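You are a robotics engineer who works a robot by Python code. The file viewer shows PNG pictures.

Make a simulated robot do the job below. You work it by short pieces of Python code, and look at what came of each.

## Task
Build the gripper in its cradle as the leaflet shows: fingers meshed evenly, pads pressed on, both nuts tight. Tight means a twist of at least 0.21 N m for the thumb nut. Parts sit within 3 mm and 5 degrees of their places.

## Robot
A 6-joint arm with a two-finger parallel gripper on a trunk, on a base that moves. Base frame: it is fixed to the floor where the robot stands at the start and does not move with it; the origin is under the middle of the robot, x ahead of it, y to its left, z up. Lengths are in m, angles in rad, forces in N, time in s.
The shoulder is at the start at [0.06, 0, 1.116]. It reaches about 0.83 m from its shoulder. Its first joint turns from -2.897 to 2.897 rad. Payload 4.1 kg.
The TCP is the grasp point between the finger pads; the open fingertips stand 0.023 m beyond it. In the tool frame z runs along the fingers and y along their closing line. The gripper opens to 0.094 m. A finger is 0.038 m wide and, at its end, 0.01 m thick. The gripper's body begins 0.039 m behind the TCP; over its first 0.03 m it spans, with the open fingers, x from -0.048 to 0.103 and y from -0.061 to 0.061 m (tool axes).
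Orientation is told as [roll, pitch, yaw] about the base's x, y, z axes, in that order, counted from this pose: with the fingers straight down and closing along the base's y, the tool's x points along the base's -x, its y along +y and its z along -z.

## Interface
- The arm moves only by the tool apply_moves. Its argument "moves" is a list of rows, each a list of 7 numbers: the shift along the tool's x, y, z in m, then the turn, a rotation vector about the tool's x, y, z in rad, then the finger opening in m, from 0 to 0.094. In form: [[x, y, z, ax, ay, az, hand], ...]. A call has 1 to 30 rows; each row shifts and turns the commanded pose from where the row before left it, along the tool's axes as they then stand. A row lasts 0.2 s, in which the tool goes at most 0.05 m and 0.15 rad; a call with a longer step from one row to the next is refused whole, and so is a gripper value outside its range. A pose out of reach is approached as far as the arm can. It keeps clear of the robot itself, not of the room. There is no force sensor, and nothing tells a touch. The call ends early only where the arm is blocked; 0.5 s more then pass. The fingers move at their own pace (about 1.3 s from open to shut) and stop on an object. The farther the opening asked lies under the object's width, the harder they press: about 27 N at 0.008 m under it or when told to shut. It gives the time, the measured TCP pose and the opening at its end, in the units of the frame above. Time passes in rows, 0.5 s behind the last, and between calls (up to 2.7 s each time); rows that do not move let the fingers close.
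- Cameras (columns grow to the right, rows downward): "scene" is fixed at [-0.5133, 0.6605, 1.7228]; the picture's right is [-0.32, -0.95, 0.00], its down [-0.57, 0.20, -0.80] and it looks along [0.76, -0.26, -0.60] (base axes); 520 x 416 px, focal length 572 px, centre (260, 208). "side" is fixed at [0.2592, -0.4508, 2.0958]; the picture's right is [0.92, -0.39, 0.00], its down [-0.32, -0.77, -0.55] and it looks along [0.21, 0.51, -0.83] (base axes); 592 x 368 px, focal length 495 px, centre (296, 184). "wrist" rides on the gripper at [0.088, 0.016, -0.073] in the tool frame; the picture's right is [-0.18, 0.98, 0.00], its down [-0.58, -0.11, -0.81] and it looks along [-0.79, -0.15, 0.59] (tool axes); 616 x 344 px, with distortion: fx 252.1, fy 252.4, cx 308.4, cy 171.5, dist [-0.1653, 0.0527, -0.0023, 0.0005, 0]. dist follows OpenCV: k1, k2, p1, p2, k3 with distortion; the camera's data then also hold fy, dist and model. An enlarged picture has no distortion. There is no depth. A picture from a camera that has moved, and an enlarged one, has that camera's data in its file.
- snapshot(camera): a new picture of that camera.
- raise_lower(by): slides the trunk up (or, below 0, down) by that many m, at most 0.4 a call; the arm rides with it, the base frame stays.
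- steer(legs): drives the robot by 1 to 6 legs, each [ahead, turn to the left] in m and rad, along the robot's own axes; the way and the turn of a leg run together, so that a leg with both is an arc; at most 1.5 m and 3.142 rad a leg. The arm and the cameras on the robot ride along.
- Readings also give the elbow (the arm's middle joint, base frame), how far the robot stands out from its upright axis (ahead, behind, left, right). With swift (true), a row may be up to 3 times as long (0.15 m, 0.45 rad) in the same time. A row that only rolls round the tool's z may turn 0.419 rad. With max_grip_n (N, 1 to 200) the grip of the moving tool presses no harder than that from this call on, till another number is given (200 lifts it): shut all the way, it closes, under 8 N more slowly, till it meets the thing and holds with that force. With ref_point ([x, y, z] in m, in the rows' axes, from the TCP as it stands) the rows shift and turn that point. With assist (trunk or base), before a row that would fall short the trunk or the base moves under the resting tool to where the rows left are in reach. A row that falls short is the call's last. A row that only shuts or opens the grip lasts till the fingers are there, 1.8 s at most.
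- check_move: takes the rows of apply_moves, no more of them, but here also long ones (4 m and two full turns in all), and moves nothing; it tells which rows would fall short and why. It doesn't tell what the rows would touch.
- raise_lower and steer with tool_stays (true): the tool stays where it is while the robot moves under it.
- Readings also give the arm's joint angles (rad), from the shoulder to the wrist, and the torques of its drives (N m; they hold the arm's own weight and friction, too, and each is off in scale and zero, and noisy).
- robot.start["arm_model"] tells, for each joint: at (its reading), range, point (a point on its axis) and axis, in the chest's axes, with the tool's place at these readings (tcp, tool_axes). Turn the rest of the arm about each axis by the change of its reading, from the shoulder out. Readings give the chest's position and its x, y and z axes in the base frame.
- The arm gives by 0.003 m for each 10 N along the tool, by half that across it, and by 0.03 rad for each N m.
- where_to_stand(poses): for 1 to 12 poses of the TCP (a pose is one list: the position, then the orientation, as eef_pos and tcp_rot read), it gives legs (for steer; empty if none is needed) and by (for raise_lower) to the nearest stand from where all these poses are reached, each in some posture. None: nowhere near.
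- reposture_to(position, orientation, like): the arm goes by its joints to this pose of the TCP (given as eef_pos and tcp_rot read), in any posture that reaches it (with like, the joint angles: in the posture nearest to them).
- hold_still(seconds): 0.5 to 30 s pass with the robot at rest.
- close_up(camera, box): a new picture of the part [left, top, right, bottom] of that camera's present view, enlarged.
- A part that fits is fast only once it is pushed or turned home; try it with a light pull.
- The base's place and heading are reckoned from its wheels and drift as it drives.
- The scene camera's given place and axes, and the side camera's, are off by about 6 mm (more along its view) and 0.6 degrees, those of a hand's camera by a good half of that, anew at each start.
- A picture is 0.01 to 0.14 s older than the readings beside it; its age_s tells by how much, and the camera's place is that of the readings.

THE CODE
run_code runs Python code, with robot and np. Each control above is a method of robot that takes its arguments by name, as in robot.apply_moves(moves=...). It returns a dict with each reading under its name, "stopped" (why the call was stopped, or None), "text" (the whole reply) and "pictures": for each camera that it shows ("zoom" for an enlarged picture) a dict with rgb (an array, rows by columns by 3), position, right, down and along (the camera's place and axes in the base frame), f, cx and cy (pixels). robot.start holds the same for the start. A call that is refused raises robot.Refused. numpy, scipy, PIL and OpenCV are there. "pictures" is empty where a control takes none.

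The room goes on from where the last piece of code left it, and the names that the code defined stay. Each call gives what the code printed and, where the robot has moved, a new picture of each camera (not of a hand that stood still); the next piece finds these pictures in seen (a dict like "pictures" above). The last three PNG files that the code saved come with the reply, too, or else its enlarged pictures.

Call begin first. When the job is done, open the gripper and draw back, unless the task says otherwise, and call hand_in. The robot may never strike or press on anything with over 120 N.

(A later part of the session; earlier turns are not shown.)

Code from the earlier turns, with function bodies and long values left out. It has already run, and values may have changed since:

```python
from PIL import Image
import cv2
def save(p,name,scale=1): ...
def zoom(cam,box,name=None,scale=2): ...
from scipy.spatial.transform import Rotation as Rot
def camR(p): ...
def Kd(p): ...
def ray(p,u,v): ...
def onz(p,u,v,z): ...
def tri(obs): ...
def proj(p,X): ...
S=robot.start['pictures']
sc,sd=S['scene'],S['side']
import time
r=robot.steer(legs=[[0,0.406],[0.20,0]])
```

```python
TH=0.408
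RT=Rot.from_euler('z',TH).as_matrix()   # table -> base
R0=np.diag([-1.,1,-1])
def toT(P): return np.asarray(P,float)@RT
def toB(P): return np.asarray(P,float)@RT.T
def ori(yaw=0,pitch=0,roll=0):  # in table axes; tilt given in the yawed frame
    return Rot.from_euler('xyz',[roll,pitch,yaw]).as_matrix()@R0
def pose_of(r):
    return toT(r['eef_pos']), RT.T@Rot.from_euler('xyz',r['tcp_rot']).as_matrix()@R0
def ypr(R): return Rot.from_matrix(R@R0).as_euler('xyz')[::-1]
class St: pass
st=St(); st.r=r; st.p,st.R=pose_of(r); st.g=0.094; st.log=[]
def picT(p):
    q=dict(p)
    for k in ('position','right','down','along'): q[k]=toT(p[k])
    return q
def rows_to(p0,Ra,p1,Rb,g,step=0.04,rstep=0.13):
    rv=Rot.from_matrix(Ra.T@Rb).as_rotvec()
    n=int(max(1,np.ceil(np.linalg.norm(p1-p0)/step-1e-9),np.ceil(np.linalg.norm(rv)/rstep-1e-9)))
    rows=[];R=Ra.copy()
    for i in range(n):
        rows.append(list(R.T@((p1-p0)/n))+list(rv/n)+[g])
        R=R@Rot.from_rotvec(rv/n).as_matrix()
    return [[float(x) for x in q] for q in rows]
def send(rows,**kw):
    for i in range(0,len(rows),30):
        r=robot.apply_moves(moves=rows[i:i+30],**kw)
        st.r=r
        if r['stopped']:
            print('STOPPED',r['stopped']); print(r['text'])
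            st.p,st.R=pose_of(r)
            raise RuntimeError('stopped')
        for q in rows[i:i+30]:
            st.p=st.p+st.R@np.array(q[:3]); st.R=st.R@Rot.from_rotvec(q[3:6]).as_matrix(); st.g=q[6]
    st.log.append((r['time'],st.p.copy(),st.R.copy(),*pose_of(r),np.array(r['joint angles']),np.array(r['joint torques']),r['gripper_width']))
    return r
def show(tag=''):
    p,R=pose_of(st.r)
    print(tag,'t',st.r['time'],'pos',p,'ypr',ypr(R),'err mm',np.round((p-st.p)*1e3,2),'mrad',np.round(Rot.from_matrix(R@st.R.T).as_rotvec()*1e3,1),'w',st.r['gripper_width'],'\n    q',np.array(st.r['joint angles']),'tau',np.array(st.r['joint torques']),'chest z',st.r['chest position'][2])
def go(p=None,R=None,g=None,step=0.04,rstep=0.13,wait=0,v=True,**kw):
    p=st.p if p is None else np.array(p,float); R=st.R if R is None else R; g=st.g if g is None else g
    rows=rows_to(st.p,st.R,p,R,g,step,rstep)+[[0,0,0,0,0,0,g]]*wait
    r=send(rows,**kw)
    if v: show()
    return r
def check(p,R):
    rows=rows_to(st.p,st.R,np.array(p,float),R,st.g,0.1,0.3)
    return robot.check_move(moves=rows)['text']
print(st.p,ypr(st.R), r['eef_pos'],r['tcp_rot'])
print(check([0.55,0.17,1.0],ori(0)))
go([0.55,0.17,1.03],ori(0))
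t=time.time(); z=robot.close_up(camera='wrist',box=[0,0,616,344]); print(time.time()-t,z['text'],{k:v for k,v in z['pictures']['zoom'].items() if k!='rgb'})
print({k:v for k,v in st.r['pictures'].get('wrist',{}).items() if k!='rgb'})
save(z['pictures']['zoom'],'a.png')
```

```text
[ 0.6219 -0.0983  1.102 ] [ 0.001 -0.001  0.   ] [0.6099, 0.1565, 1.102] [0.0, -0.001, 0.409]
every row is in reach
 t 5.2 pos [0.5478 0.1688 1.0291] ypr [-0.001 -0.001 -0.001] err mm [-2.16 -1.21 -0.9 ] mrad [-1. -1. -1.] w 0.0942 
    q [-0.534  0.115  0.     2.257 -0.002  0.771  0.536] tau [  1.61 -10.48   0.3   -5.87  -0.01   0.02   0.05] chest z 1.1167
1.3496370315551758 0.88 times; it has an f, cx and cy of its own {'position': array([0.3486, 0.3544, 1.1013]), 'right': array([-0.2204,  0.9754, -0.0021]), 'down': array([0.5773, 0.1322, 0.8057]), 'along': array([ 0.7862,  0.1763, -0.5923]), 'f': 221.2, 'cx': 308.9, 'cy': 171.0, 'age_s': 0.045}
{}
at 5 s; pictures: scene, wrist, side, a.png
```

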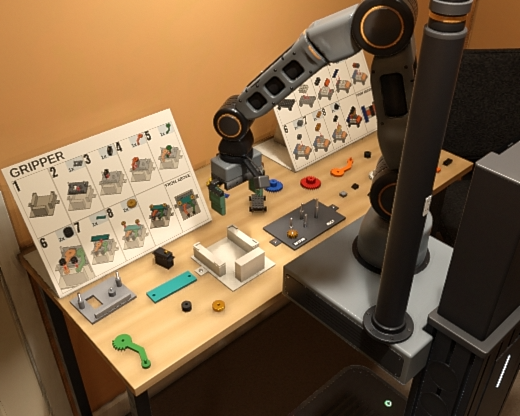

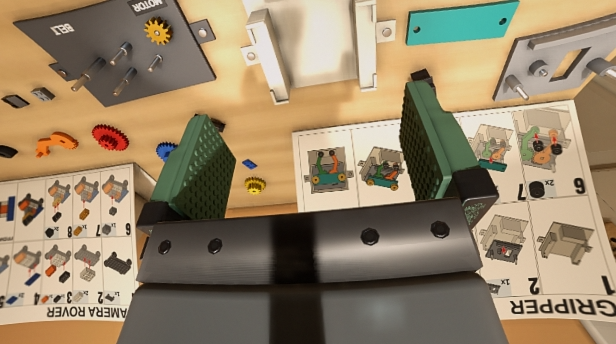

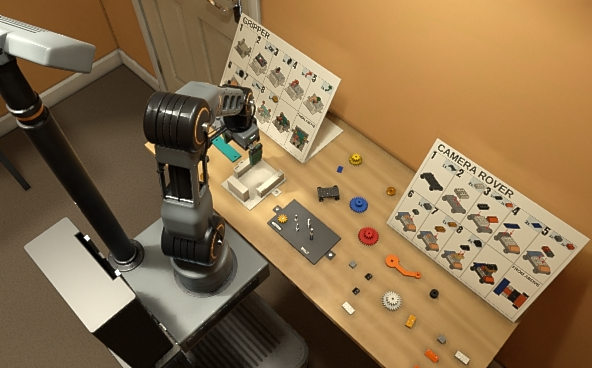

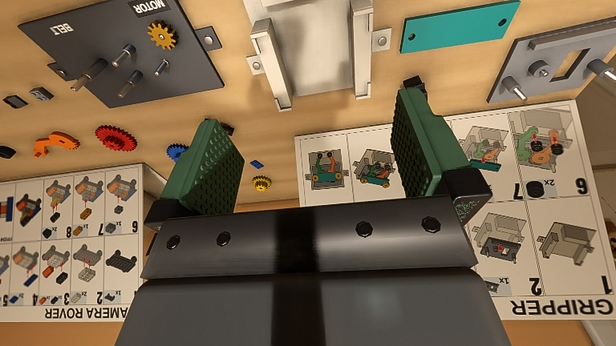

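```python
for i in range(3): go()
p0=st.p.copy()
for d in [(0.001,0,0),(0.002,0,0),(0.003,0,0),(0,0,0),(0,0.002,0),(0,0,0),(0,0,0.002),(0,0,0),(0.02,0,0),(0,0,0),(-0.02,0,0),(0,0,0)]:
    go(p0+d)
```

```text
t 5.5 pos [0.5479 0.1687 1.0292] ypr [ 0.001 -0.001  0.   ] err mm [-2.07 -1.25 -0.8 ] mrad [ 0. -1.  1.] w 0.0942 
    q [-0.534  0.115  0.     2.257  0.     0.771  0.534] tau [  1.09 -10.22   0.26  -5.98   0.04   0.05   0.05] chest z 1.1167
 t 5.8 pos [0.5479 0.1687 1.0293] ypr [ 0.001 -0.001  0.   ] err mm [-2.07 -1.25 -0.7 ] mrad [ 0. -1.  1.] w 0.0942 
    q [-0.534  0.115  0.     2.257  0.     0.771  0.534] tau [ 0.67 -9.88  0.26 -6.04 -0.09  0.04  0.05] chest z 1.1167
 t 6.1 pos [0.5479 0.1687 1.0292] ypr [ 0.001 -0.001  0.   ] err mm [-2.07 -1.25 -0.8 ] mrad [ 0. -1.  1.] w 0.0942 
    q [-0.534  0.115  0.     2.255  0.     0.771  0.534] tau [ 0.67 -9.66  0.45 -6.02 -0.01  0.08  0.12] chest z 1.1167
 t 6.6 pos [0.5498 0.1689 1.0295] ypr [ 0.001 -0.001  0.   ] err mm [-1.15 -1.1  -0.5 ] mrad [ 0. -1.  1.] w 0.0942 
    q [-0.532  0.117  0.     2.25   0.     0.775  0.532] tau [  0.73 -10.6    0.69  -6.2   -0.03   0.1    0.02] chest z 1.1167
 t 7.2 pos [0.5515 0.1689 1.0287] ypr [ 0.001 -0.001  0.   ] err mm [-0.54 -1.15 -1.3 ] mrad [ 0. -1.  1.] w 0.0942 
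    q [-0.531  0.122  0.     2.246  0.     0.773  0.529] tau [  1.09 -10.1    0.55  -5.83  -0.08   0.05   0.06] chest z 1.1167
 t 7.6 pos [0.5523 0.1674 1.0301] ypr [ 0.001 -0.001  0.   ] err mm [-0.74 -2.58  0.1 ] mrad [ 0. -1.  1.] w 0.0942 
    q [-0.527  0.12   0.     2.244  0.     0.775  0.527] tau [  1.04 -10.35   0.8   -6.07  -0.02   0.09   0.06] chest z 1.1167
 t 8.1 pos [0.5485 0.1675 1.0307] ypr [-0.001 -0.001  0.   ] err mm [-1.51 -2.48  0.7 ] mrad [-0. -1. -1.] w 0.0942 
    q [-0.532  0.113  0.     2.253  0.     0.773  0.532] tau [  0.53 -10.53   0.48  -5.75  -0.06   0.03   0.11] chest z 1.1162
 t 8.6 pos [0.5498 0.1714 1.0287] ypr [-0.001 -0.001  0.   ] err mm [-0.16 -0.59 -1.3 ] mrad [-0. -1. -1.] w 0.0942 
    q [-0.538  0.119  0.     2.248  0.     0.775  0.538] tau [ 0.63 -9.78  0.44 -6.08 -0.12  0.08  0.12] chest z 1.1162
 t 9.2 pos [0.5503 0.1692 1.0306] ypr [ 0.001 -0.001  0.   ] err mm [ 0.32 -0.76  0.6 ] mrad [ 0. -1.  1.] w 0.0942 
    q [-0.532  0.113  0.     2.25   0.     0.778  0.532] tau [  0.87 -10.13   0.3   -6.15   0.03   0.1    0.09] chest z 1.1162
 t 9.8 pos [0.5499 0.17   1.0317] ypr [ 0.001 -0.001  0.   ] err mm [-0.12 -0.03 -0.3 ] mrad [ 0. -1.  1.] w 0.0942 
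    q [-0.532  0.11   0.     2.248  0.     0.782  0.532] tau [  0.64 -10.56   0.44  -6.1   -0.08   0.06   0.13] chest z 1.1162
 t 10.3 pos [0.5499 0.1694 1.0302] ypr [ 0.001 -0.001  0.   ] err mm [-0.14 -0.56  0.2 ] mrad [ 0. -1.  1.] w 0.0942 
    q [-0.534  0.115  0.     2.25   0.     0.777  0.534] tau [ 0.69 -9.93  0.46 -5.61 -0.06  0.02  0.1 ] chest z 1.1162
 t 11.1 pos [0.5713 0.1686 1.0311] ypr [ 0.001 -0.001  0.   ] err mm [ 1.28 -1.43  1.1 ] mrad [ 0. -1.  1.] w 0.0942 
    q [-0.503  0.162  0.     2.187  0.     0.792  0.503] tau [  0.5  -10.31   0.55  -5.92  -0.16   0.     0.09] chest z 1.1162
 t 11.8 pos [0.5494 0.1695 1.0287] ypr [ 0.001 -0.001  0.   ] err mm [-0.64 -0.46 -1.3 ] mrad [ 0. -1.  1.] w 0.0942 
    q [-0.536  0.113  0.     2.257 -0.002  0.771  0.538] tau [ 1.17 -9.79  0.28 -5.86  0.04  0.15  0.06] chest z 1.1162
 t 12.5 pos [0.5306 0.1693 1.0298] ypr [ 0.001 -0.001  0.   ] err mm [ 0.61 -0.74 -0.2 ] mrad [ 0. -1.  1.] w 0.0942 
    q [-0.567  0.07   0.     2.309 -0.002  0.763  0.569] tau [ 1.26 -9.05  0.   -5.94 -0.01  0.11  0.02] chest z 1.1162
 t 13.2 pos [0.5499 0.17   1.0294] ypr [-0.001  0.001  0.   ] err mm [-0.12 -0.03 -0.6 ] mrad [ 0.  1. -1.] w 0.0942 
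    q [-0.534  0.119  0.     2.251  0.     0.773  0.534] tau [  0.38 -10.68   0.34  -5.51  -0.19   0.     0.14] chest z 1.1162
at 13 s; pictures: scene, wrist, side
```

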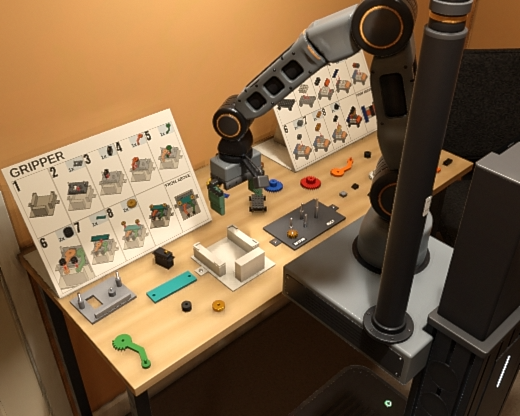

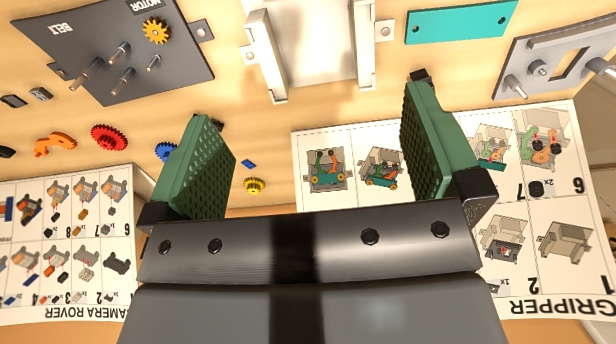

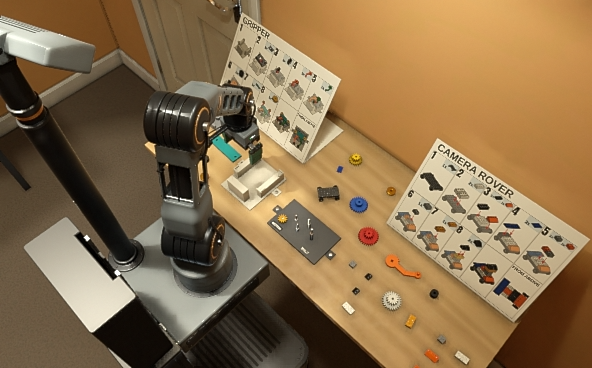

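```python
def wz(box):
    z=robot.close_up(camera='wrist',box=[int(round(b)) for b in box])
    p=picT(z['pictures']['zoom']); p['cp']=st.p.copy(); p['cR']=st.R.copy(); p['mp'],p['mR']=pose_of(st.r)
    return p
def gray(p): return cv2.cvtColor(np.asarray(p['rgb']).astype(np.uint8),cv2.COLOR_RGB2GRAY).astype(np.float32)
def shift(a,b):
    W=np.eye(2,3,dtype=np.float32)
    (dx,dy),_=cv2.phaseCorrelate(a,b,cv2.createHanningWindow(a.shape[::-1],cv2.CV_32F))
    W[:,2]=dx,dy
    cc,W=cv2.findTransformECC(a,b,W,cv2.MOTION_TRANSLATION,(3,100,1e-6),None,5)
    return W[:,2],cc
box=[240,20,400,110]
ref=wz(box); print(ref['f'])
for d in [(0,0,0),(0,0.001,0),(0,0.002,0),(0,0.001,0),(0,0,0),(0,0.0003,0),(0,0.0006,0),(0,0,0),(0.02,0.02,0),(0,0,0),(-0.02,-0.02,0),(0,0,0),(0,0,0.03),(0,0,0)]:
    go(p0+d,v=False)
    if max(np.abs(d))<0.01:
        p=wz(box); s,cc=shift(gray(ref),gray(p))
        print(d,'shift mm',np.round(s/ref['f']*290,2),round(cc,3),'read',np.round((p['mp']-p0)*1e3,1))
```

```text
863.8
(0, 0, 0) shift mm [-0.01 -0.01] 1.0 read [-0.4  0.  -0.5]
(0, 0.001, 0) shift mm [-0.99 -0.44] 0.988 read [-0.3 -0.  -1.1]
(0, 0.002, 0) shift mm [-1.86 -0.08] 0.975 read [-1.2  1.8  0.4]
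(0, 0.001, 0) shift mm [-1.35 -0.74] 0.984 read [-0.8  0.9 -0.6]
(0, 0, 0) shift mm [ 0.08 -1.04] 0.997 read [-0.3 -0.8 -1.3]
(0, 0.0003, 0) shift mm [ 0.07 -1.1 ] 0.996 read [-0.2 -0.7 -1.3]
(0, 0.0006, 0) shift mm [-0.04 -1.71] 0.995 read [-0.2  0.2  0.5]
(0, 0, 0) shift mm [-0.06 -1.75] 0.994 read [-0.1  0.3  0.5]
(0, 0, 0) shift mm [ 0.4 -1.3] 0.996 read [-0.5 -0.6 -1.3]
(0, 0, 0) shift mm [2.06 0.95] 0.966 read [-1.7 -2.2  0.2]
(0, 0, 0) shift mm [-0.85 -1.37] 0.986 read [-0.4  0.5  0.7]
at 20 s; pictures: scene, wrist, side, 059_zoom.png, 062_zoom.png, 065_zoom.png
```

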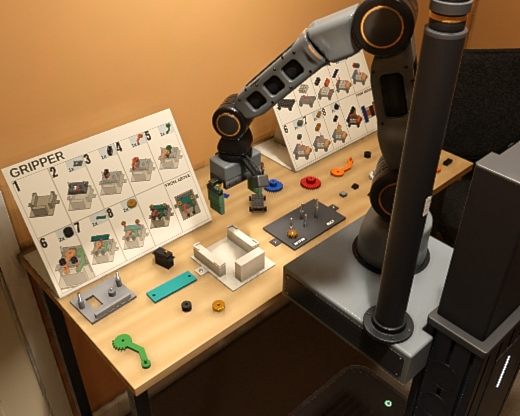

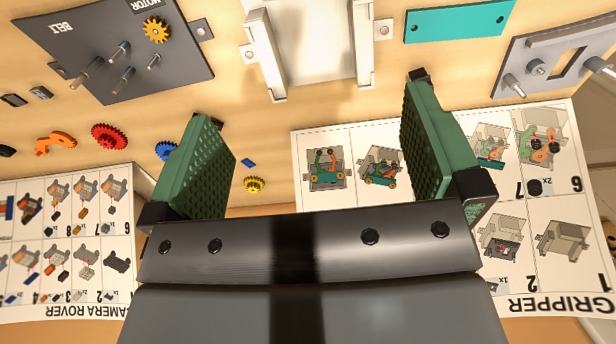

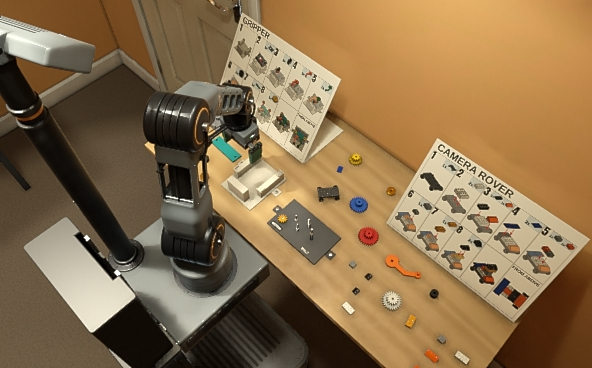

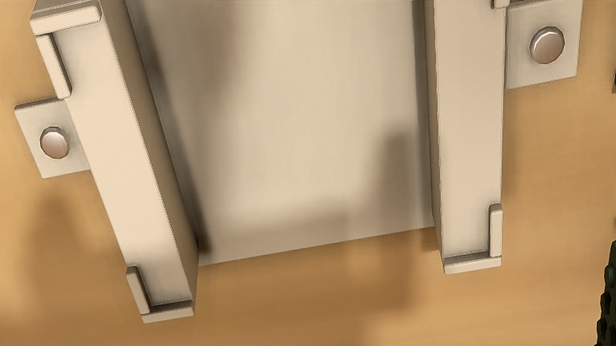

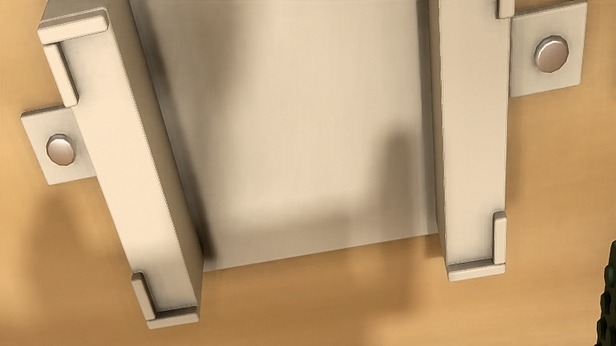

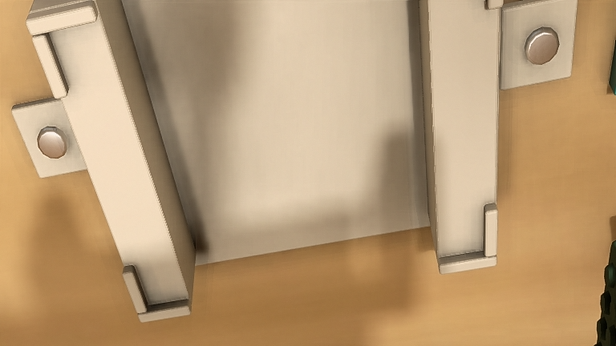

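```python
# nominal hand-eye from the start data
w=picT(S['wrist']); p_,R_=pose_of(robot.start)
HE_t=R_.T@(w['position']-p_); HE_R=R_.T@camR(w); print(HE_t); print(HE_R)
def he_from(p): return p['mR'].T@(p['position']-p['mp']), p['mR'].T@camR(p)
print(he_from(ref))
W0={k:S['wrist'][k] for k in ('f','fy','cx','cy','dist')}
def mosaic(box,zoomf=3.0,camera='wrist'):
    # tiles -> one pinhole picture
    l,t,rr,b=box
    Wd,Hd={'wrist':(616,344),'scene':(520,416),'side':(592,368)}[camera]
    tw,th=Wd/zoomf,Hd/zoomf
    nx=int(np.ceil((rr-l-6)/(tw-6)-1e-6)); ny=int(np.ceil((b-t-6)/(th-6)-1e-6)); nx=max(nx,1); ny=max(ny,1)
    xs=np.linspace(l,rr-tw,nx) if nx>1 else [(l+rr-tw)/2]; ys=np.linspace(t,b-th,ny) if ny>1 else [(t+b-th)/2]
    T=[]
    for y in ys:
        for x in xs:
            x=min(max(x,0),Wd-tw); y_=min(max(y,0),Hd-th)
            z=robot.close_up(camera=camera,box=[int(x),int(y_),int(x+tw),int(y_+th)])
            T.append(picT(z['pictures']['zoom']))
    f=min(float(np.median([q['f'] for q in T])),1e5)
    x0=min(-q['cx']/q['f'] for q in T); x1=max((Wd-q['cx'])/q['f'] for q in T)
    y0=min(-q['cy']/q['f'] for q in T); y1=max((Hd-q['cy'])/q['f'] for q in T)
    Wm,Hm=int((x1-x0)*f),int((y1-y0)*f); cx,cy=-x0*f,-y0*f
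    acc=np.zeros((Hm,Wm,3),np.float32); ws=np.zeros((Hm,Wm),np.float32)
    wt=np.minimum.outer(np.minimum(np.arange(Hd)+1,Hd-np.arange(Hd)),np.minimum(np.arange(Wd)+1,Wd-np.arange(Wd))).astype(np.float32)
    for q in T:
        s=f/q['f']; A=np.array([[s,0,cx-s*q['cx']],[0,s,cy-s*q['cy']]])
        w_=cv2.warpAffine(wt,A,(Wm,Hm)); acc+=cv2.warpAffine(q['rgb'].astype(np.float32),A,(Wm,Hm),flags=cv2.INTER_CUBIC,borderMode=cv2.BORDER_REPLICATE)*w_[...,None]; ws+=w_
    p=dict(T[0]); p.update(rgb=np.clip(acc/np.maximum(ws,1e-6)[...,None],0,255).astype(np.uint8),f=f,cx=cx,cy=cy,mask=ws>0.5)
    p['cp']=st.p.copy(); p['cR']=st.R.copy(); p['mp'],p['mR']=pose_of(st.r); p['w']=st.r['gripper_width']
    return p
def viewpose(X,yaw,pitch=0,rho=0.2,up=0.25):
    R=ori(yaw,pitch); dirc=HE_R@np.array([0,-up,1.]); dirc/=np.linalg.norm(dirc)
    return np.array(X)-R@(HE_t+dirc*rho),R
CX=np.array([0.587,0.169,0.83])
for yaw,pit in [(0,0),(0,0.5),(1.2,0),(-1.2,0),(1.5,0.5),(-1.5,0.5),(2.4,0),(-2.4,0)]:
    p,R=viewpose(CX,yaw,pit); print(yaw,pit,p,p+R@HE_t,check(p,R))
p,R=viewpose(CX,0,0.4); go(p,R)
V={}
V['c0']=mosaic([130,0,490,210],3); save(V['c0'],'a.png'); print(V['c0']['rgb'].shape)
```

```text
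[ 0.0884  0.0162 -0.0709]
[[-0.1833 -0.5802 -0.7936]
 [ 0.983  -0.1075 -0.1484]
 [ 0.0008 -0.8074  0.59  ]]
(array([ 0.0886,  0.0172, -0.0725]), array([[-0.1828, -0.5814, -0.7928],
       [ 0.9831, -0.108 , -0.1475],
       [ 0.    , -0.8065,  0.5913]]))
0 0 [0.5495 0.1764 0.9127] [0.4612 0.1926 0.9836] every row is in reach
0 0.5 [0.5938 0.1764 0.9206] [0.5502 0.1926 1.0252] every row is in reach
1.2 0 [0.5665 0.1368 0.9127] [0.5194 0.0603 0.9836] every row is in reach
-1.2 0 [0.5803 0.2066 0.9127] [0.5634 0.2948 0.9836] every row is in reach
1.5 0.5 [0.5801 0.1763 0.9206] [0.5609 0.134  1.0252] every row is in reach
-1.5 0.5 [0.5948 0.1628 0.9206] [0.6079 0.2073 1.0252] every row is in reach
2.4 0 [0.6096 0.1382 0.9127] [0.6639 0.0666 0.9836] every row is in reach
-2.4 0 [0.6196 0.1889 0.9127] [0.6957 0.2366 0.9836] every row is in reach
 t 21.7 pos [0.5852 0.1768 0.9215] ypr [ 0.001  0.403 -0.001] err mm [0.49 0.44 0.7 ] mrad [-0.9  3.   1.4] w 0.0942 
    q [-0.426  0.635  0.     1.925  0.199  0.962  0.278] tau [  0.6  -15.44   0.52  -4.31   0.     0.27   0.14] chest z 1.1169
(623, 1109, 3)
at 22 s; pictures: scene, wrist, side, a.png
```

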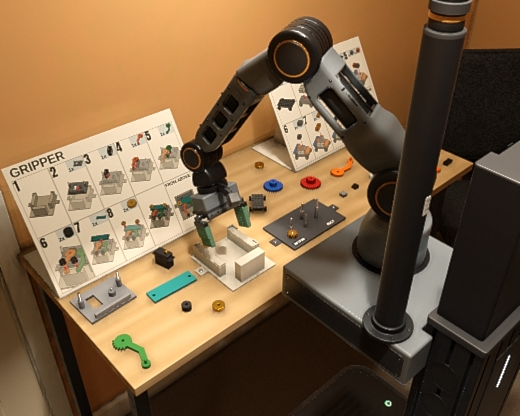

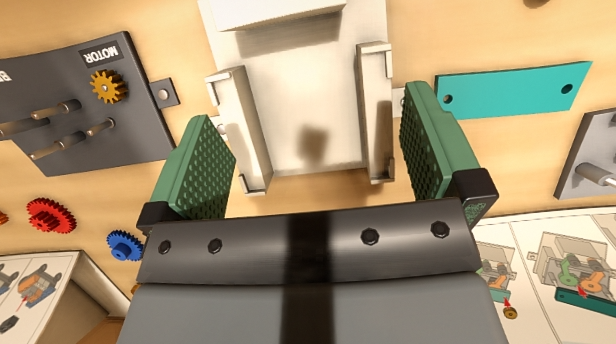

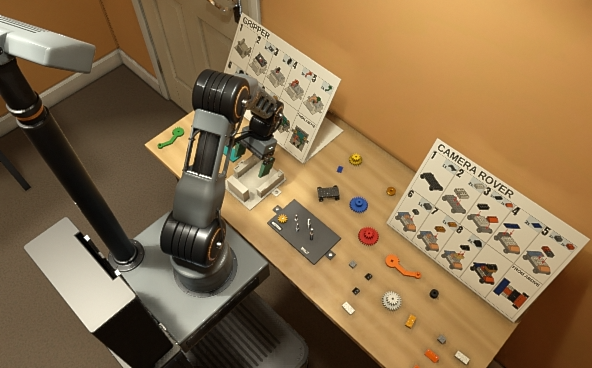

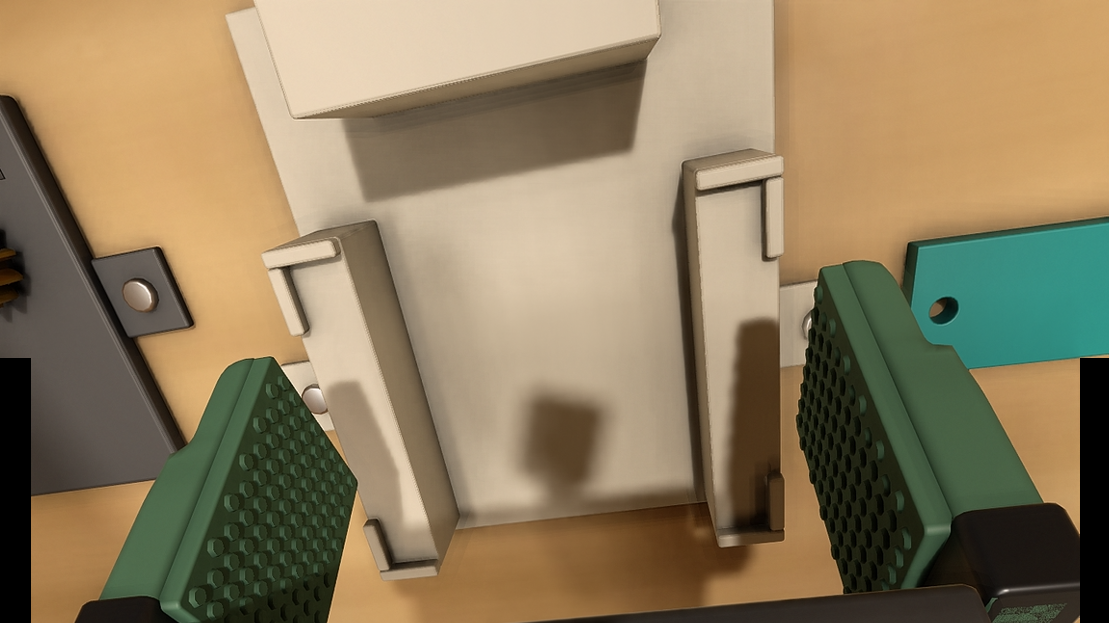

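```python
for i,(yaw,pit,rho) in enumerate([(0,0.15,0.25),(0.8,0.0,0.22),(1.55,0.45,0.23),(2.3,0.0,0.22),(1.55,0.0,0.22),(0,0.6,0.25),(-0.8,0.1,0.22),(-1.55,0.45,0.23),(-2.2,0,0.22),(-1.55,0,0.22)]):
    p,R=viewpose(CX-[0.01,0,0],yaw,pit,rho)
    go(p,R,v=False); show(str(i))
    V['c%d'%(i+1)]=mosaic([130,0,490,210],3)
save(V['c1'],'a.png');save(V['c3'],'b.png');save(V['c8'],'c.png')
```

```text
0 t 22.6 pos [0.5265 0.1815 0.9585] ypr [-0.002  0.15  -0.001] err mm [-0.42 -0.79 -1.59] mrad [-1.   0.  -1.9] w 0.0942 
    q [-0.56   0.325  0.     2.26   0.126  0.688  0.457] tau [  1.45 -11.58   0.27  -4.94   0.09   0.21   0.07] chest z 1.1157
1 t 24.5 pos [0.5353 0.1382 0.9271] ypr [ 0.8    0.001 -0.003] err mm [ 0.12 -1.71 -1.  ] mrad [-2.8 -1.5  0. ] w 0.0942 
    q [-0.475  0.339  0.     2.388 -0.007  0.417 -0.319] tau [  0.81 -10.45   0.47  -4.19  -0.21   0.14   0.11] chest z 1.1157
2 t 26.3 pos [0.5649 0.1645 0.9497] ypr [ 1.549  0.451 -0.002] err mm [-1.07 -0.05 -0.06] mrad [-1.  -1.8 -0.1] w 0.0942 
    q [-0.672  0.49   0.     2.087 -0.44   0.913 -0.545] tau [  0.2  -13.36   0.17  -4.84  -0.28   0.28   0.1 ] chest z 1.1157
3 t 28.2 pos [0.6027 0.1216 0.9286] ypr [ 2.301  0.004 -0.004] err mm [-0.35 -3.55  0.5 ] mrad [-0.3 -5.6  1. ] w 0.0942 
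    q [-0.347  0.443  0.     2.194 -0.003  0.499 -1.951] tau [  0.2  -13.37   0.37  -4.22  -0.25   0.04   0.1 ] chest z 1.1157
4 t 29.9 pos [0.566  0.1169 0.9297] ypr [ 1.549 -0.003  0.   ] err mm [-0.18 -2.26  1.6 ] mrad [ 3.  -0.1 -1. ] w 0.0942 
    q [-0.368  0.374  0.     2.32   0.003  0.449 -1.187] tau [  1.   -11.2    0.29  -4.24  -0.14   0.02   0.17] chest z 1.1157
5 t 32.9 pos [0.588  0.1827 0.9694] ypr [-0.006  0.607 -0.003] err mm [-0.56  0.44  0.49] mrad [-2.4  7.  -4.3] w 0.0942 
    q [-0.403  0.642  0.     1.784  0.234  1.293  0.276] tau [  1.06 -15.65   0.74  -4.84   0.2    0.49   0.06] chest z 1.1157
6 t 35.1 pos [0.5557 0.2041 0.9331] ypr [-0.805  0.099  0.001] err mm [-0.43 -0.42  0.49] mrad [-0.  -1.4 -5.1] w 0.0942 
    q [-0.562  0.429  0.     2.197  0.19   0.541  1.203] tau [  1.04 -13.17   0.48  -4.68   0.06   0.13   0.05] chest z 1.1157
7 t 37.0 pos [0.5878 0.1747 0.9495] ypr [-1.552  0.448 -0.001] err mm [-0.04  0.78 -0.26] mrad [-2.   0.9 -1.6] w 0.0942 
    q [-0.288  0.393  0.     2.267  0.922  0.553  1.025] tau [  0.34 -12.73   0.17  -4.01   0.16   0.23   0.07] chest z 1.1157
8 t 38.9 pos [0.615  0.2038 0.9269] ypr [-2.2    0.002  0.003] err mm [ 0.71  0.06 -1.2 ] mrad [-0.1 -3.6 -0. ] w 0.0942 
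    q [-0.525  0.536  0.     2.023 -0.003  0.579  2.728] tau [  0.46 -14.29   0.41  -5.32  -0.2    0.07   0.08] chest z 1.1157
9 t 40.3 pos [0.5846 0.218  0.9274] ypr [-1.552 -0.001 -0.003] err mm [-1.1 -1.2 -0.7] mrad [-1.1  3.  -2. ] w 0.0942 
    q [-0.593  0.504  0.     2.087 -0.003  0.552  2.149] tau [  0.51 -14.49   0.35  -4.47  -0.07   0.11   0.14] chest z 1.1157
at 40 s; pictures: scene, wrist, side, a.png, b.png, c.png
```

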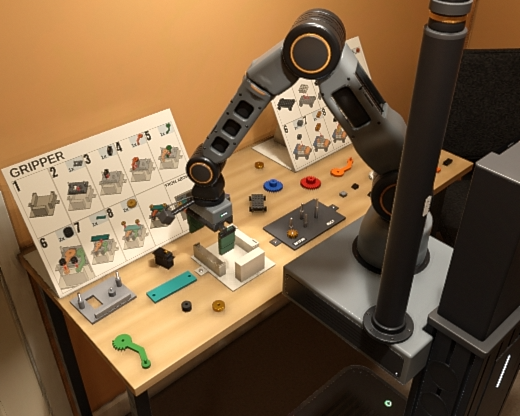

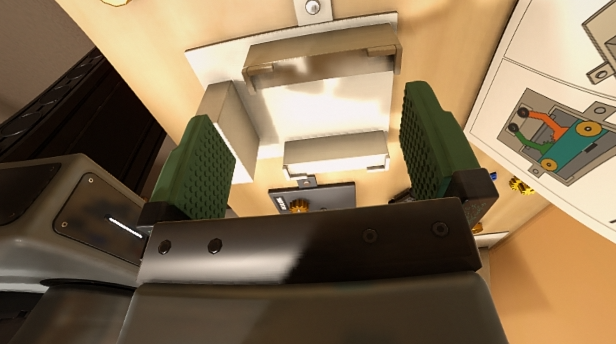

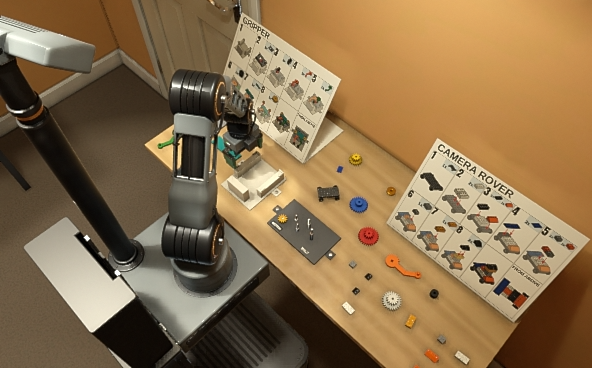

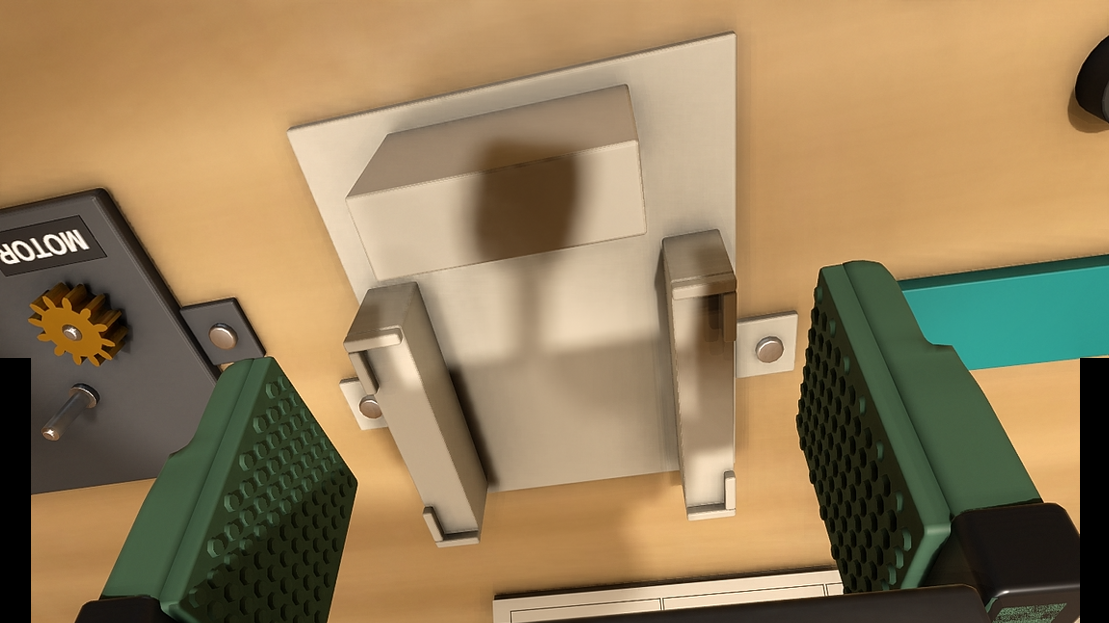

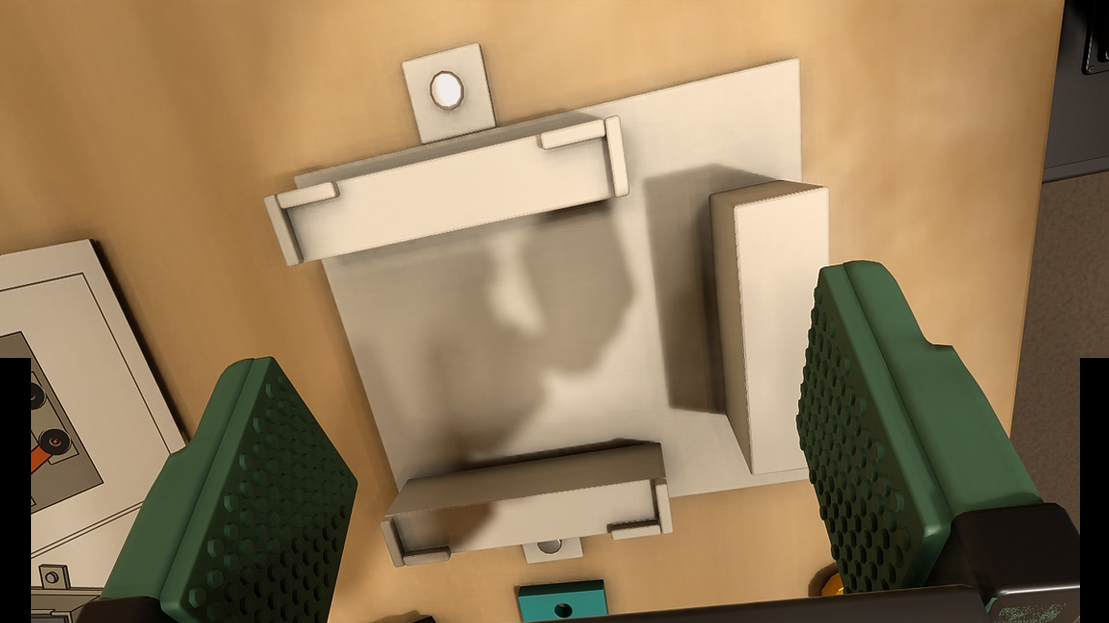

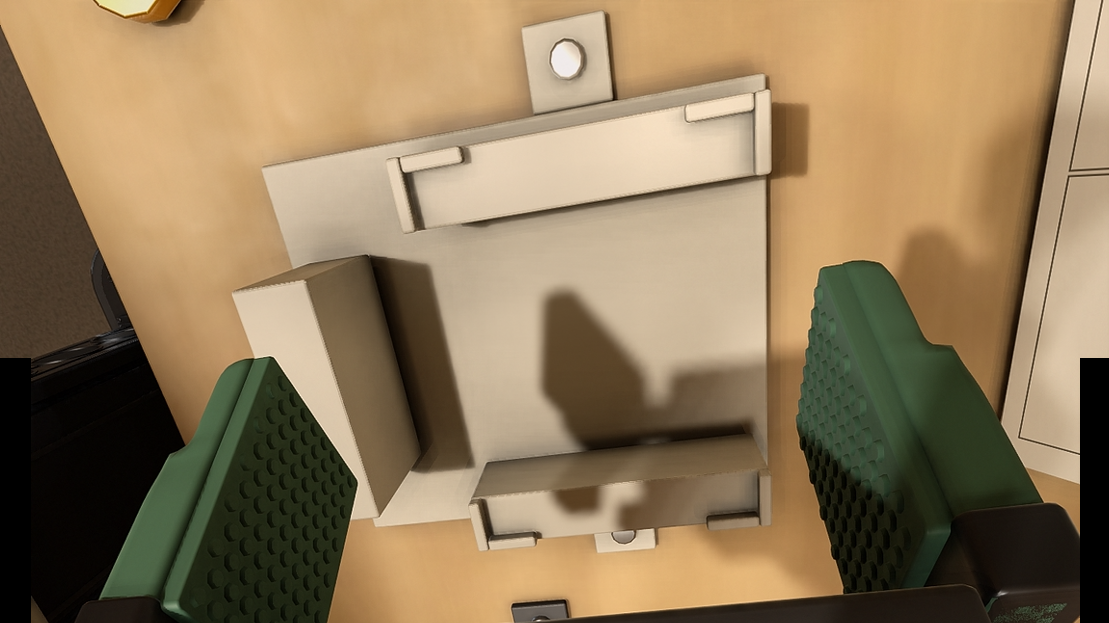

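```python
L={'baseFR':{'c1':(288,130),'c3':(798,58),'c8':(375,524)},
'baseFL':{'c1':(735,33),'c8':(263,167)},
'blkFR':{'c1':(347,198),'c3':(828,187)},
'blkBR':{'c1':(376,280),'c3':(735,206),'c8':(376,516)},
'blkFL':{'c1':(638,141),'c8':(233,293)},
'blkBL':{'c1':(646,234),'c8':(305,280),'c3':(752,473)},
'scrR':{'c1':(370,406),'c3':(446,90),'c8':(624,535)},
'scrL':{'c1':(769,349),'c3':(551,545),'c8':(567,58)},
'wRoF':{'c1':(344,343),'c3':(619,116),'c8':(480,550)},
'wRoB':{'c1':(437,546),'c3':(264,197),'c8':(772,524)},
'wLoF':{'c1':(736,279),'c3':(674,531),'c8':(387,160)},
'wLoB':{'c1':(735,516),'c3':(396,567),'c8':(771,90)},
'wRiF':{'c3':(629,193),'c8':(470,500)},
'wLiF':{'c3':(667,480),'c8':(405,233),'c1':(672,289)},
'wRiB':{'c3':(288,266),'c8':(771,471),'c1':(479,543)},
'wLiB':{'c3':(381,521),'c8':(771,174),'c1':(689,520)},
'tabRoF':{'c3':(480,43),'c8':(595,552),'c1':(339,380)},
'tabRoB':{'c3':(402,62),'c8':(656,547),'c1':(361,430)},
'tabLoF':{'c3':(582,557),'c8':(522,27),'c1':(797,311)},
'tabLoB':{'c3':(526,562),'c8':(606,11),'c1':(794,369)},
}
for n,o in L.items():
    X,e=tri([(V[k],*uv) for k,uv in o.items()]); print(n,X,e)
print(onz(V['c8'],766,74,0.801),onz(V['c3'],295,176,0.801))
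from scipy.optimize import least_squares
HE_t0=np.array([0.088,0.016,-0.073]); 
HE_R0=Rot.from_matrix([he_from(v)[1] for v in V.values()]).mean().as_matrix(); print(HE_R0, np.mean([he_from(v)[0] for v in V.values()],0), np.std([he_from(v)[0] for v in V.values()],0))
print([np.round(Rot.from_matrix(HE_R0.T@he_from(v)[1]).as_rotvec()*1e3,1) for v in V.values()])
```

```text
baseFR [0.4944 0.1042 0.8247] [0.00078, 0.00103, 0.00059]
baseFL [0.4933 0.2338 0.8238] [0.00046, 0.00046]
blkFR [0.5003 0.1341 0.8758] [0.00082, 0.00082]
blkBR [0.5211 0.134  0.8777] [0.00101, 0.00137, 0.00046]
blkFL [0.4995 0.2038 0.8763] [0.00058, 0.00058]
blkBL [0.5211 0.2043 0.8772] [0.00057, 0.00051, 0.00084]
scrR [0.5932 0.0919 0.8275] [0.00141, 0.00166, 0.00162]
scrL [0.5921 0.2471 0.8277] [0.00098, 0.00126, 0.00087]
wRoF [0.5457 0.1099 0.8618] [0.00081, 0.00102, 0.00086]
wRoB [0.642  0.1101 0.8614] [0.00103, 0.00115, 0.00096]
wLoF [0.5448 0.2288 0.8616] [0.0005, 0.00061, 0.0007]
wLoB [0.6411 0.2293 0.8624] [0.00032, 0.00049, 0.00063]
wRiF [0.5462 0.1281 0.8614] [0.0002, 0.0002]
wLiF [0.545  0.2108 0.8609] [0.00043, 0.00051, 0.0004]
wRiB [0.6419 0.1283 0.8617] [0.00078, 0.00031, 0.00091]
wLiB [0.6413 0.2115 0.8616] [0.0004, 0.0009, 0.00053]
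tabRoF [0.5811 0.0828 0.8242] [0.00137, 0.00116, 0.00113]
tabRoB [0.6051 0.0828 0.8251] [0.00115, 0.00094, 0.00093]
tabLoF [0.5809 0.2568 0.8238] [0.00142, 0.00076, 0.00105]
tabLoB [0.6045 0.2567 0.8239] [0.00055, 0.00082, 0.0006]
[0.6522 0.2357 0.801 ] [0.6581 0.1046 0.801 ]
[[-0.1839 -0.582  -0.7921]
 [ 0.9829 -0.1093 -0.1479]
 [-0.0005 -0.8058  0.5922]] [ 0.0873  0.016  -0.0723] [0.0013 0.0008 0.0009]
[array([0.4, 0.9, 1.6]), array([-0. ,  0.3, -1.3]), array([ 0.9, -1. ,  1.3]), array([-0.3, -1.1,  0.6]), array([ 0.2, -1.6, -0.2]), array([ 0.5,  0.2, -1. ]), array([-0.8, -0.3, -1.9]), array([2.1, 1.6, 0.1]), array([-0.8, -0.5, -1.7]), array([-0.4,  0.1, -0.7]), array([-1.8,  1.2,  3. ])]
at 40 s; pictures: none, as the robot has not moved
```

```python
src=r'''
from scipy.ndimage import map_coordinates, gaussian_filter
def T4(R=np.eye(3),t=(0,0,0)):
    T=np.eye(4);T[:3,:3]=R;T[:3,3]=t;return T
def Tz(x,y,z,yaw): return T4(Rot.from_euler('z',yaw).as_matrix(),(x,y,z))
def T6(v): return T4(Rot.from_rotvec(v[3:6]).as_matrix(),v[:3])
def ap(T,P): return np.asarray(P,float)@T[:3,:3].T+T[:3,3]
def Box(T,x0,x1,y0,y1,z0,z1,edges='tvb',solid=True,skip=()):
    x0,x1=sorted((x0,x1));y0,y1=sorted((y0,y1))
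    return dict(k='p',T=T,poly=np.array([[x0,y0],[x1,y0],[x1,y1],[x0,y1]]),z0=z0,z1=z1,e=edges,solid=solid,skip=skip)
def Prism(T,poly,z0,z1,edges='tvb',solid=True,skip=()): return dict(k='p',T=T,poly=np.array(poly,float),z0=z0,z1=z1,e=edges,solid=solid,skip=skip)
def Cyl(T,x,y,r,z0,z1,edges='tvb',solid=True,arc=None): return dict(k='c',T=T,c=np.array([x,y]),r=r,z0=z0,z1=z1,e=edges,solid=solid,arc=arc)
def layout(prims,ds=0.002):
    Ls=[]
    for q in prims:
        nv=max(2,int(abs(q['z1']-q['z0'])/ds))
        if q['k']=='p':
            P=q['poly'];l=np.linalg.norm(np.roll(P,-1,0)-P,axis=1)
            n=np.maximum(2,(l/ds).astype(int)); 
            idx=np.concatenate([np.full(k,i) for i,k in enumerate(n) if i not in q['skip']]); tt=np.concatenate([(np.arange(k)+1)/(k+1) for i,k in enumerate(n) if i not in q['skip']])
            Ls.append((idx,tt,nv))
        else: Ls.append((max(28,int(6.28*q['r']/ds)),None,max(nv,6)))
    return Ls
def samples(prims,Ls,cam):
    Ps=[];Ds=[];I=[]
    for j,(q,Lq) in enumerate(zip(prims,Ls)):
        P=[];D=[]
        nv=Lq[2]; zz=q['z0']+(q['z1']-q['z0'])*(np.arange(nv)+1)/(nv+1)
        if q['k']=='p':
            A=q['poly'];E=np.roll(A,-1,0)-A; idx,tt=Lq[:2]
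            xy=A[idx]+E[idx]*tt[:,None]; d=np.c_[E[idx],np.zeros(len(idx))]; vs=A
        else:
            a=np.arange(Lq[0])/Lq[0]*2*np.pi if q['arc'] is None else np.linspace(*q['arc'],Lq[0])
            xy=q['c']+q['r']*np.c_[np.cos(a),np.sin(a)]; d=np.c_[-np.sin(a),np.cos(a),0*a]
            cl=(cam-q['T'][:3,3])@q['T'][:3,:3]; u=cl[:2]-q['c']; dd=np.hypot(*u); a0=np.arctan2(u[1],u[0]); da=np.arccos(min(1,abs(q['r'])/dd))
            vs=q['c']+q['r']*np.array([[np.cos(a0+s*da),np.sin(a0+s*da)] for s in (-1,1)])
        if 't' in q['e']: P.append(np.c_[xy,np.full(len(xy),q['z1'])]);D.append(d)
        if 'b' in q['e']: P.append(np.c_[xy,np.full(len(xy),q['z0'])]);D.append(d)
        if 'v' in q['e']:
            P.append(np.c_[np.repeat(vs,nv,0),np.tile(zz,len(vs))]);D.append(np.tile([0,0,1.],(nv*len(vs),1)))
        if P:
            P=np.vstack(P);D=np.vstack(D); Ps.append(ap(q['T'],P)); Ds.append(D@q['T'][:3,:3].T); I.append(np.full(len(P),j))
    D=np.vstack(Ds); return np.vstack(Ps),D/np.linalg.norm(D,axis=1)[:,None],np.concatenate(I)
def visible(prims,P,cam,eps=0.00015):
    vis=np.ones(len(P),bool)
    for q in prims:
        if not q['solid']: continue
        if q['k']=='p':
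            A=q['poly'];E=np.roll(A,-1,0)-A; N=np.c_[E[:,1],-E[:,0]];N/=np.linalg.norm(N,axis=1)[:,None]
            if np.sum((A.mean(0)-A[0])*N[0])>0: N=-N
            b=np.sum(N*A,1)
        else:
            a=np.arange(32)/32*2*np.pi;N=np.c_[np.cos(a),np.sin(a)];b=N@q['c']+q['r']*0.995
        N=np.vstack([np.c_[N,np.zeros(len(N))],[0,0,1],[0,0,-1]]); b=np.r_[b,q['z1'],-q['z0']]-eps
        Ti=np.linalg.inv(q['T']); o=ap(Ti,P); d=ap(Ti,cam)-o
        num=b-o@N.T; den=d@N.T
        with np.errstate(all='ignore'): t=num/den
        lo=np.maximum(np.where(den<0,t,-9).max(1),0); hi=np.minimum(np.where(den>=0,t,9).min(1),1)
        vis&=~(lo<hi)
    return vis
def camT(p): return T4(camR(p),p['position'])
def pj(p,C,P):
    c=(P-C[:3,3])@C[:3,:3]; return np.stack([c[...,0]/c[...,2]*p['f']+p['cx'],c[...,1]/c[...,2]*p['f']+p['cy']],-1)
def prep(p):
    if 'sm' not in p: p['sm']=[gaussian_filter(np.log(p['rgb'][...,i].astype(np.float32)+25),0.8) for i in range(3)]
    return p['sm']
def handprims(p,C,w=None):
    Tt=C@np.linalg.inv(HE); w=p['w'] if w is None else w
    return [Box(Tt,-0.021,0.021,s*(w/2-0.001),s*(w/2+0.022),-0.04,0.025,edges='') for s in (-1,1)]+[Box(Tt,-0.05,0.025,-0.07,0.07,-0.1,-0.0365,edges='')]
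def match(p,C,prims,Ls,win,occ=(),hand=True,thr=0.02):
    P,D,I=samples(prims,Ls,C[:3,3])
    ok=visible(list(prims)+list(occ)+(handprims(p,C) if hand else []),P,C[:3,3])&(((P-C[:3,3])@C[:3,2])>0.02)
    u=pj(p,C,P); t=pj(p,C,P+D*1e-4)-u; tn=np.linalg.norm(t,axis=1); t/=tn[:,None]+1e-12; n=np.c_[-t[:,1],t[:,0]]
    H,W=p['rgb'].shape[:2]; ok&=(u[:,0]>win+3)&(u[:,0]<W-win-4)&(u[:,1]>win+3)&(u[:,1]<H-win-4)
    id_=np.where(ok)[0]
    if 'mask' in p and len(id_):
        if 'mk' not in p: p['mk']=cv2.erode(p['mask'].astype(np.uint8),np.ones((15,15),np.uint8))>0
        id_=id_[p['mk'][u[id_,1].astype(int),u[id_,0].astype(int)]]
    u=u[id_];n=n[id_];t=t[id_]
    s=np.arange(-win-1,win+1.01,0.25); sm=prep(p); G=0
    for c in range(3):
        pr=0
        for a in (-1.5,0,1.5):
            Q=u[:,None]+n[:,None]*s[None,:,None]+a*t[:,None]; pr=pr+map_coordinates(sm[c],[Q[...,1],Q[...,0]],order=1,mode='nearest')/3
        G=G+(pr[:,4:]-pr[:,:-4])**2
    G=np.sqrt(G); s=s[2:-2]
    Gw=G*np.exp(-0.5*(s/(win*0.8))**2)
    pk=np.zeros_like(G,bool); pk[:,1:-1]=(G[:,1:-1]>=G[:,2:])&(G[:,1:-1]>=G[:,:-2]); Gw=Gw*pk
    k=Gw.argmax(1); g=G[np.arange(len(k)),k]; good=(Gw.max(1)>thr)
    return dict(id=id_[good],u=(u+n*s[k][:,None])[good],n=n[good],w=np.clip(g[good]/0.1,0.3,1),I=I[id_[good]],nvis=len(id_))
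def resid(p,C,prims,Ls,m):
    P=samples(prims,Ls,C[:3,3])[0][m['id']]
    return np.sum((pj(p,C,P)-m['u'])*m['n'],1)*m['w']
def overlay(p,C,prims,name=None,scale=1,occ=(),hand=False,ds=0.0008,crop=None,col=(255,0,0),im=None,pts=None):
    if im is None: im=cv2.resize(p['rgb'],None,fx=scale,fy=scale,interpolation=cv2.INTER_CUBIC).copy()
    if prims:
        P,D,I=samples(prims,layout(prims,ds),C[:3,3]); P=P[visible(list(prims)+list(occ)+(handprims(p,C) if hand else []),P,C[:3,3])]
        for q in (pj(p,C,P)+0.5)*scale-0.5:
            if abs(q).max()<1e4: cv2.circle(im,(int(q[0]*16),int(q[1]*16)),10,col,-1,cv2.LINE_AA,4)
    if pts is not None:
        for q in (pj(p,C,np.atleast_2d(pts))+0.5)*scale-0.5: cv2.drawMarker(im,(int(round(q[0])),int(round(q[1]))),(0,255,255),cv2.MARKER_CROSS,12,1)
    if name: Image.fromarray(im if crop is None else im[int(crop[1]*scale):int(crop[3]*scale),int(crop[0]*scale):int(crop[2]*scale)]).save(name)
    return im
'''
exec(src); open('/workdir/lib1.py','w').write(src)
HE=T4(HE_R0,HE_t0)
cd0=dict(bx0=-0.099,bx1=0.051,by=0.065,bt=0.003,kx0=-0.0935,kx1=-0.072,ky=0.035,kz=0.056,wx=0.048,wyi=0.0415,wyo=0.0595,wz=0.038,lz=0.0405,lt=0.003,ll=0.015,tx=0.012,ty=0.087,sy=0.0775,sr=0.0045,sz=0.0065)
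def cradle(T,d):
    P=[Box(T,d['bx0'],d['bx1'],-d['by'],d['by'],0,d['bt'],'t'),Box(T,d['kx0'],d['kx1'],-d['ky'],d['ky'],d['bt'],d['kz'],'tv')]
    for s in (-1,1):
        P.append(Box(T,-d['wx'],d['wx'],s*d['wyi'],s*d['wyo'],d['bt'],d['wz'],'tv'))
        P.append(Box(T,-d['tx'],d['tx'],s*d['by'],s*d['ty'],0,d['bt'],'t'))
        P.append(Cyl(T,0,s*d['sy'],d['sr'],d['bt'],d['sz'],'t'))
        for e in (-1,1):
            P.append(Box(T,e*d['wx'],e*(d['wx']-d['lt']),s*d['wyi'],s*d['wyo'],d['wz'],d['lz'],'t'))
            P.append(Box(T,e*(d['wx']-d['lt']),e*(d['wx']-d['lt']-d['ll']),s*(d['wyo']-d['lt']),s*d['wyo'],d['wz'],d['lz'],'t'))
    return P
TC=Tz(0.5933,0.1695,0.821,0.008)
overlay(V['c3'],camT(V['c3']),cradle(TC,cd0),'a.png',hand=True)
overlay(V['c2'],camT(V['c2']),cradle(TC,cd0),'b.png',hand=True)
overlay(V['c9'],camT(V['c9']),cradle(TC,cd0),'c.png',hand=True)
```

```text
at 40 s; pictures: a.png, b.png, c.png
```

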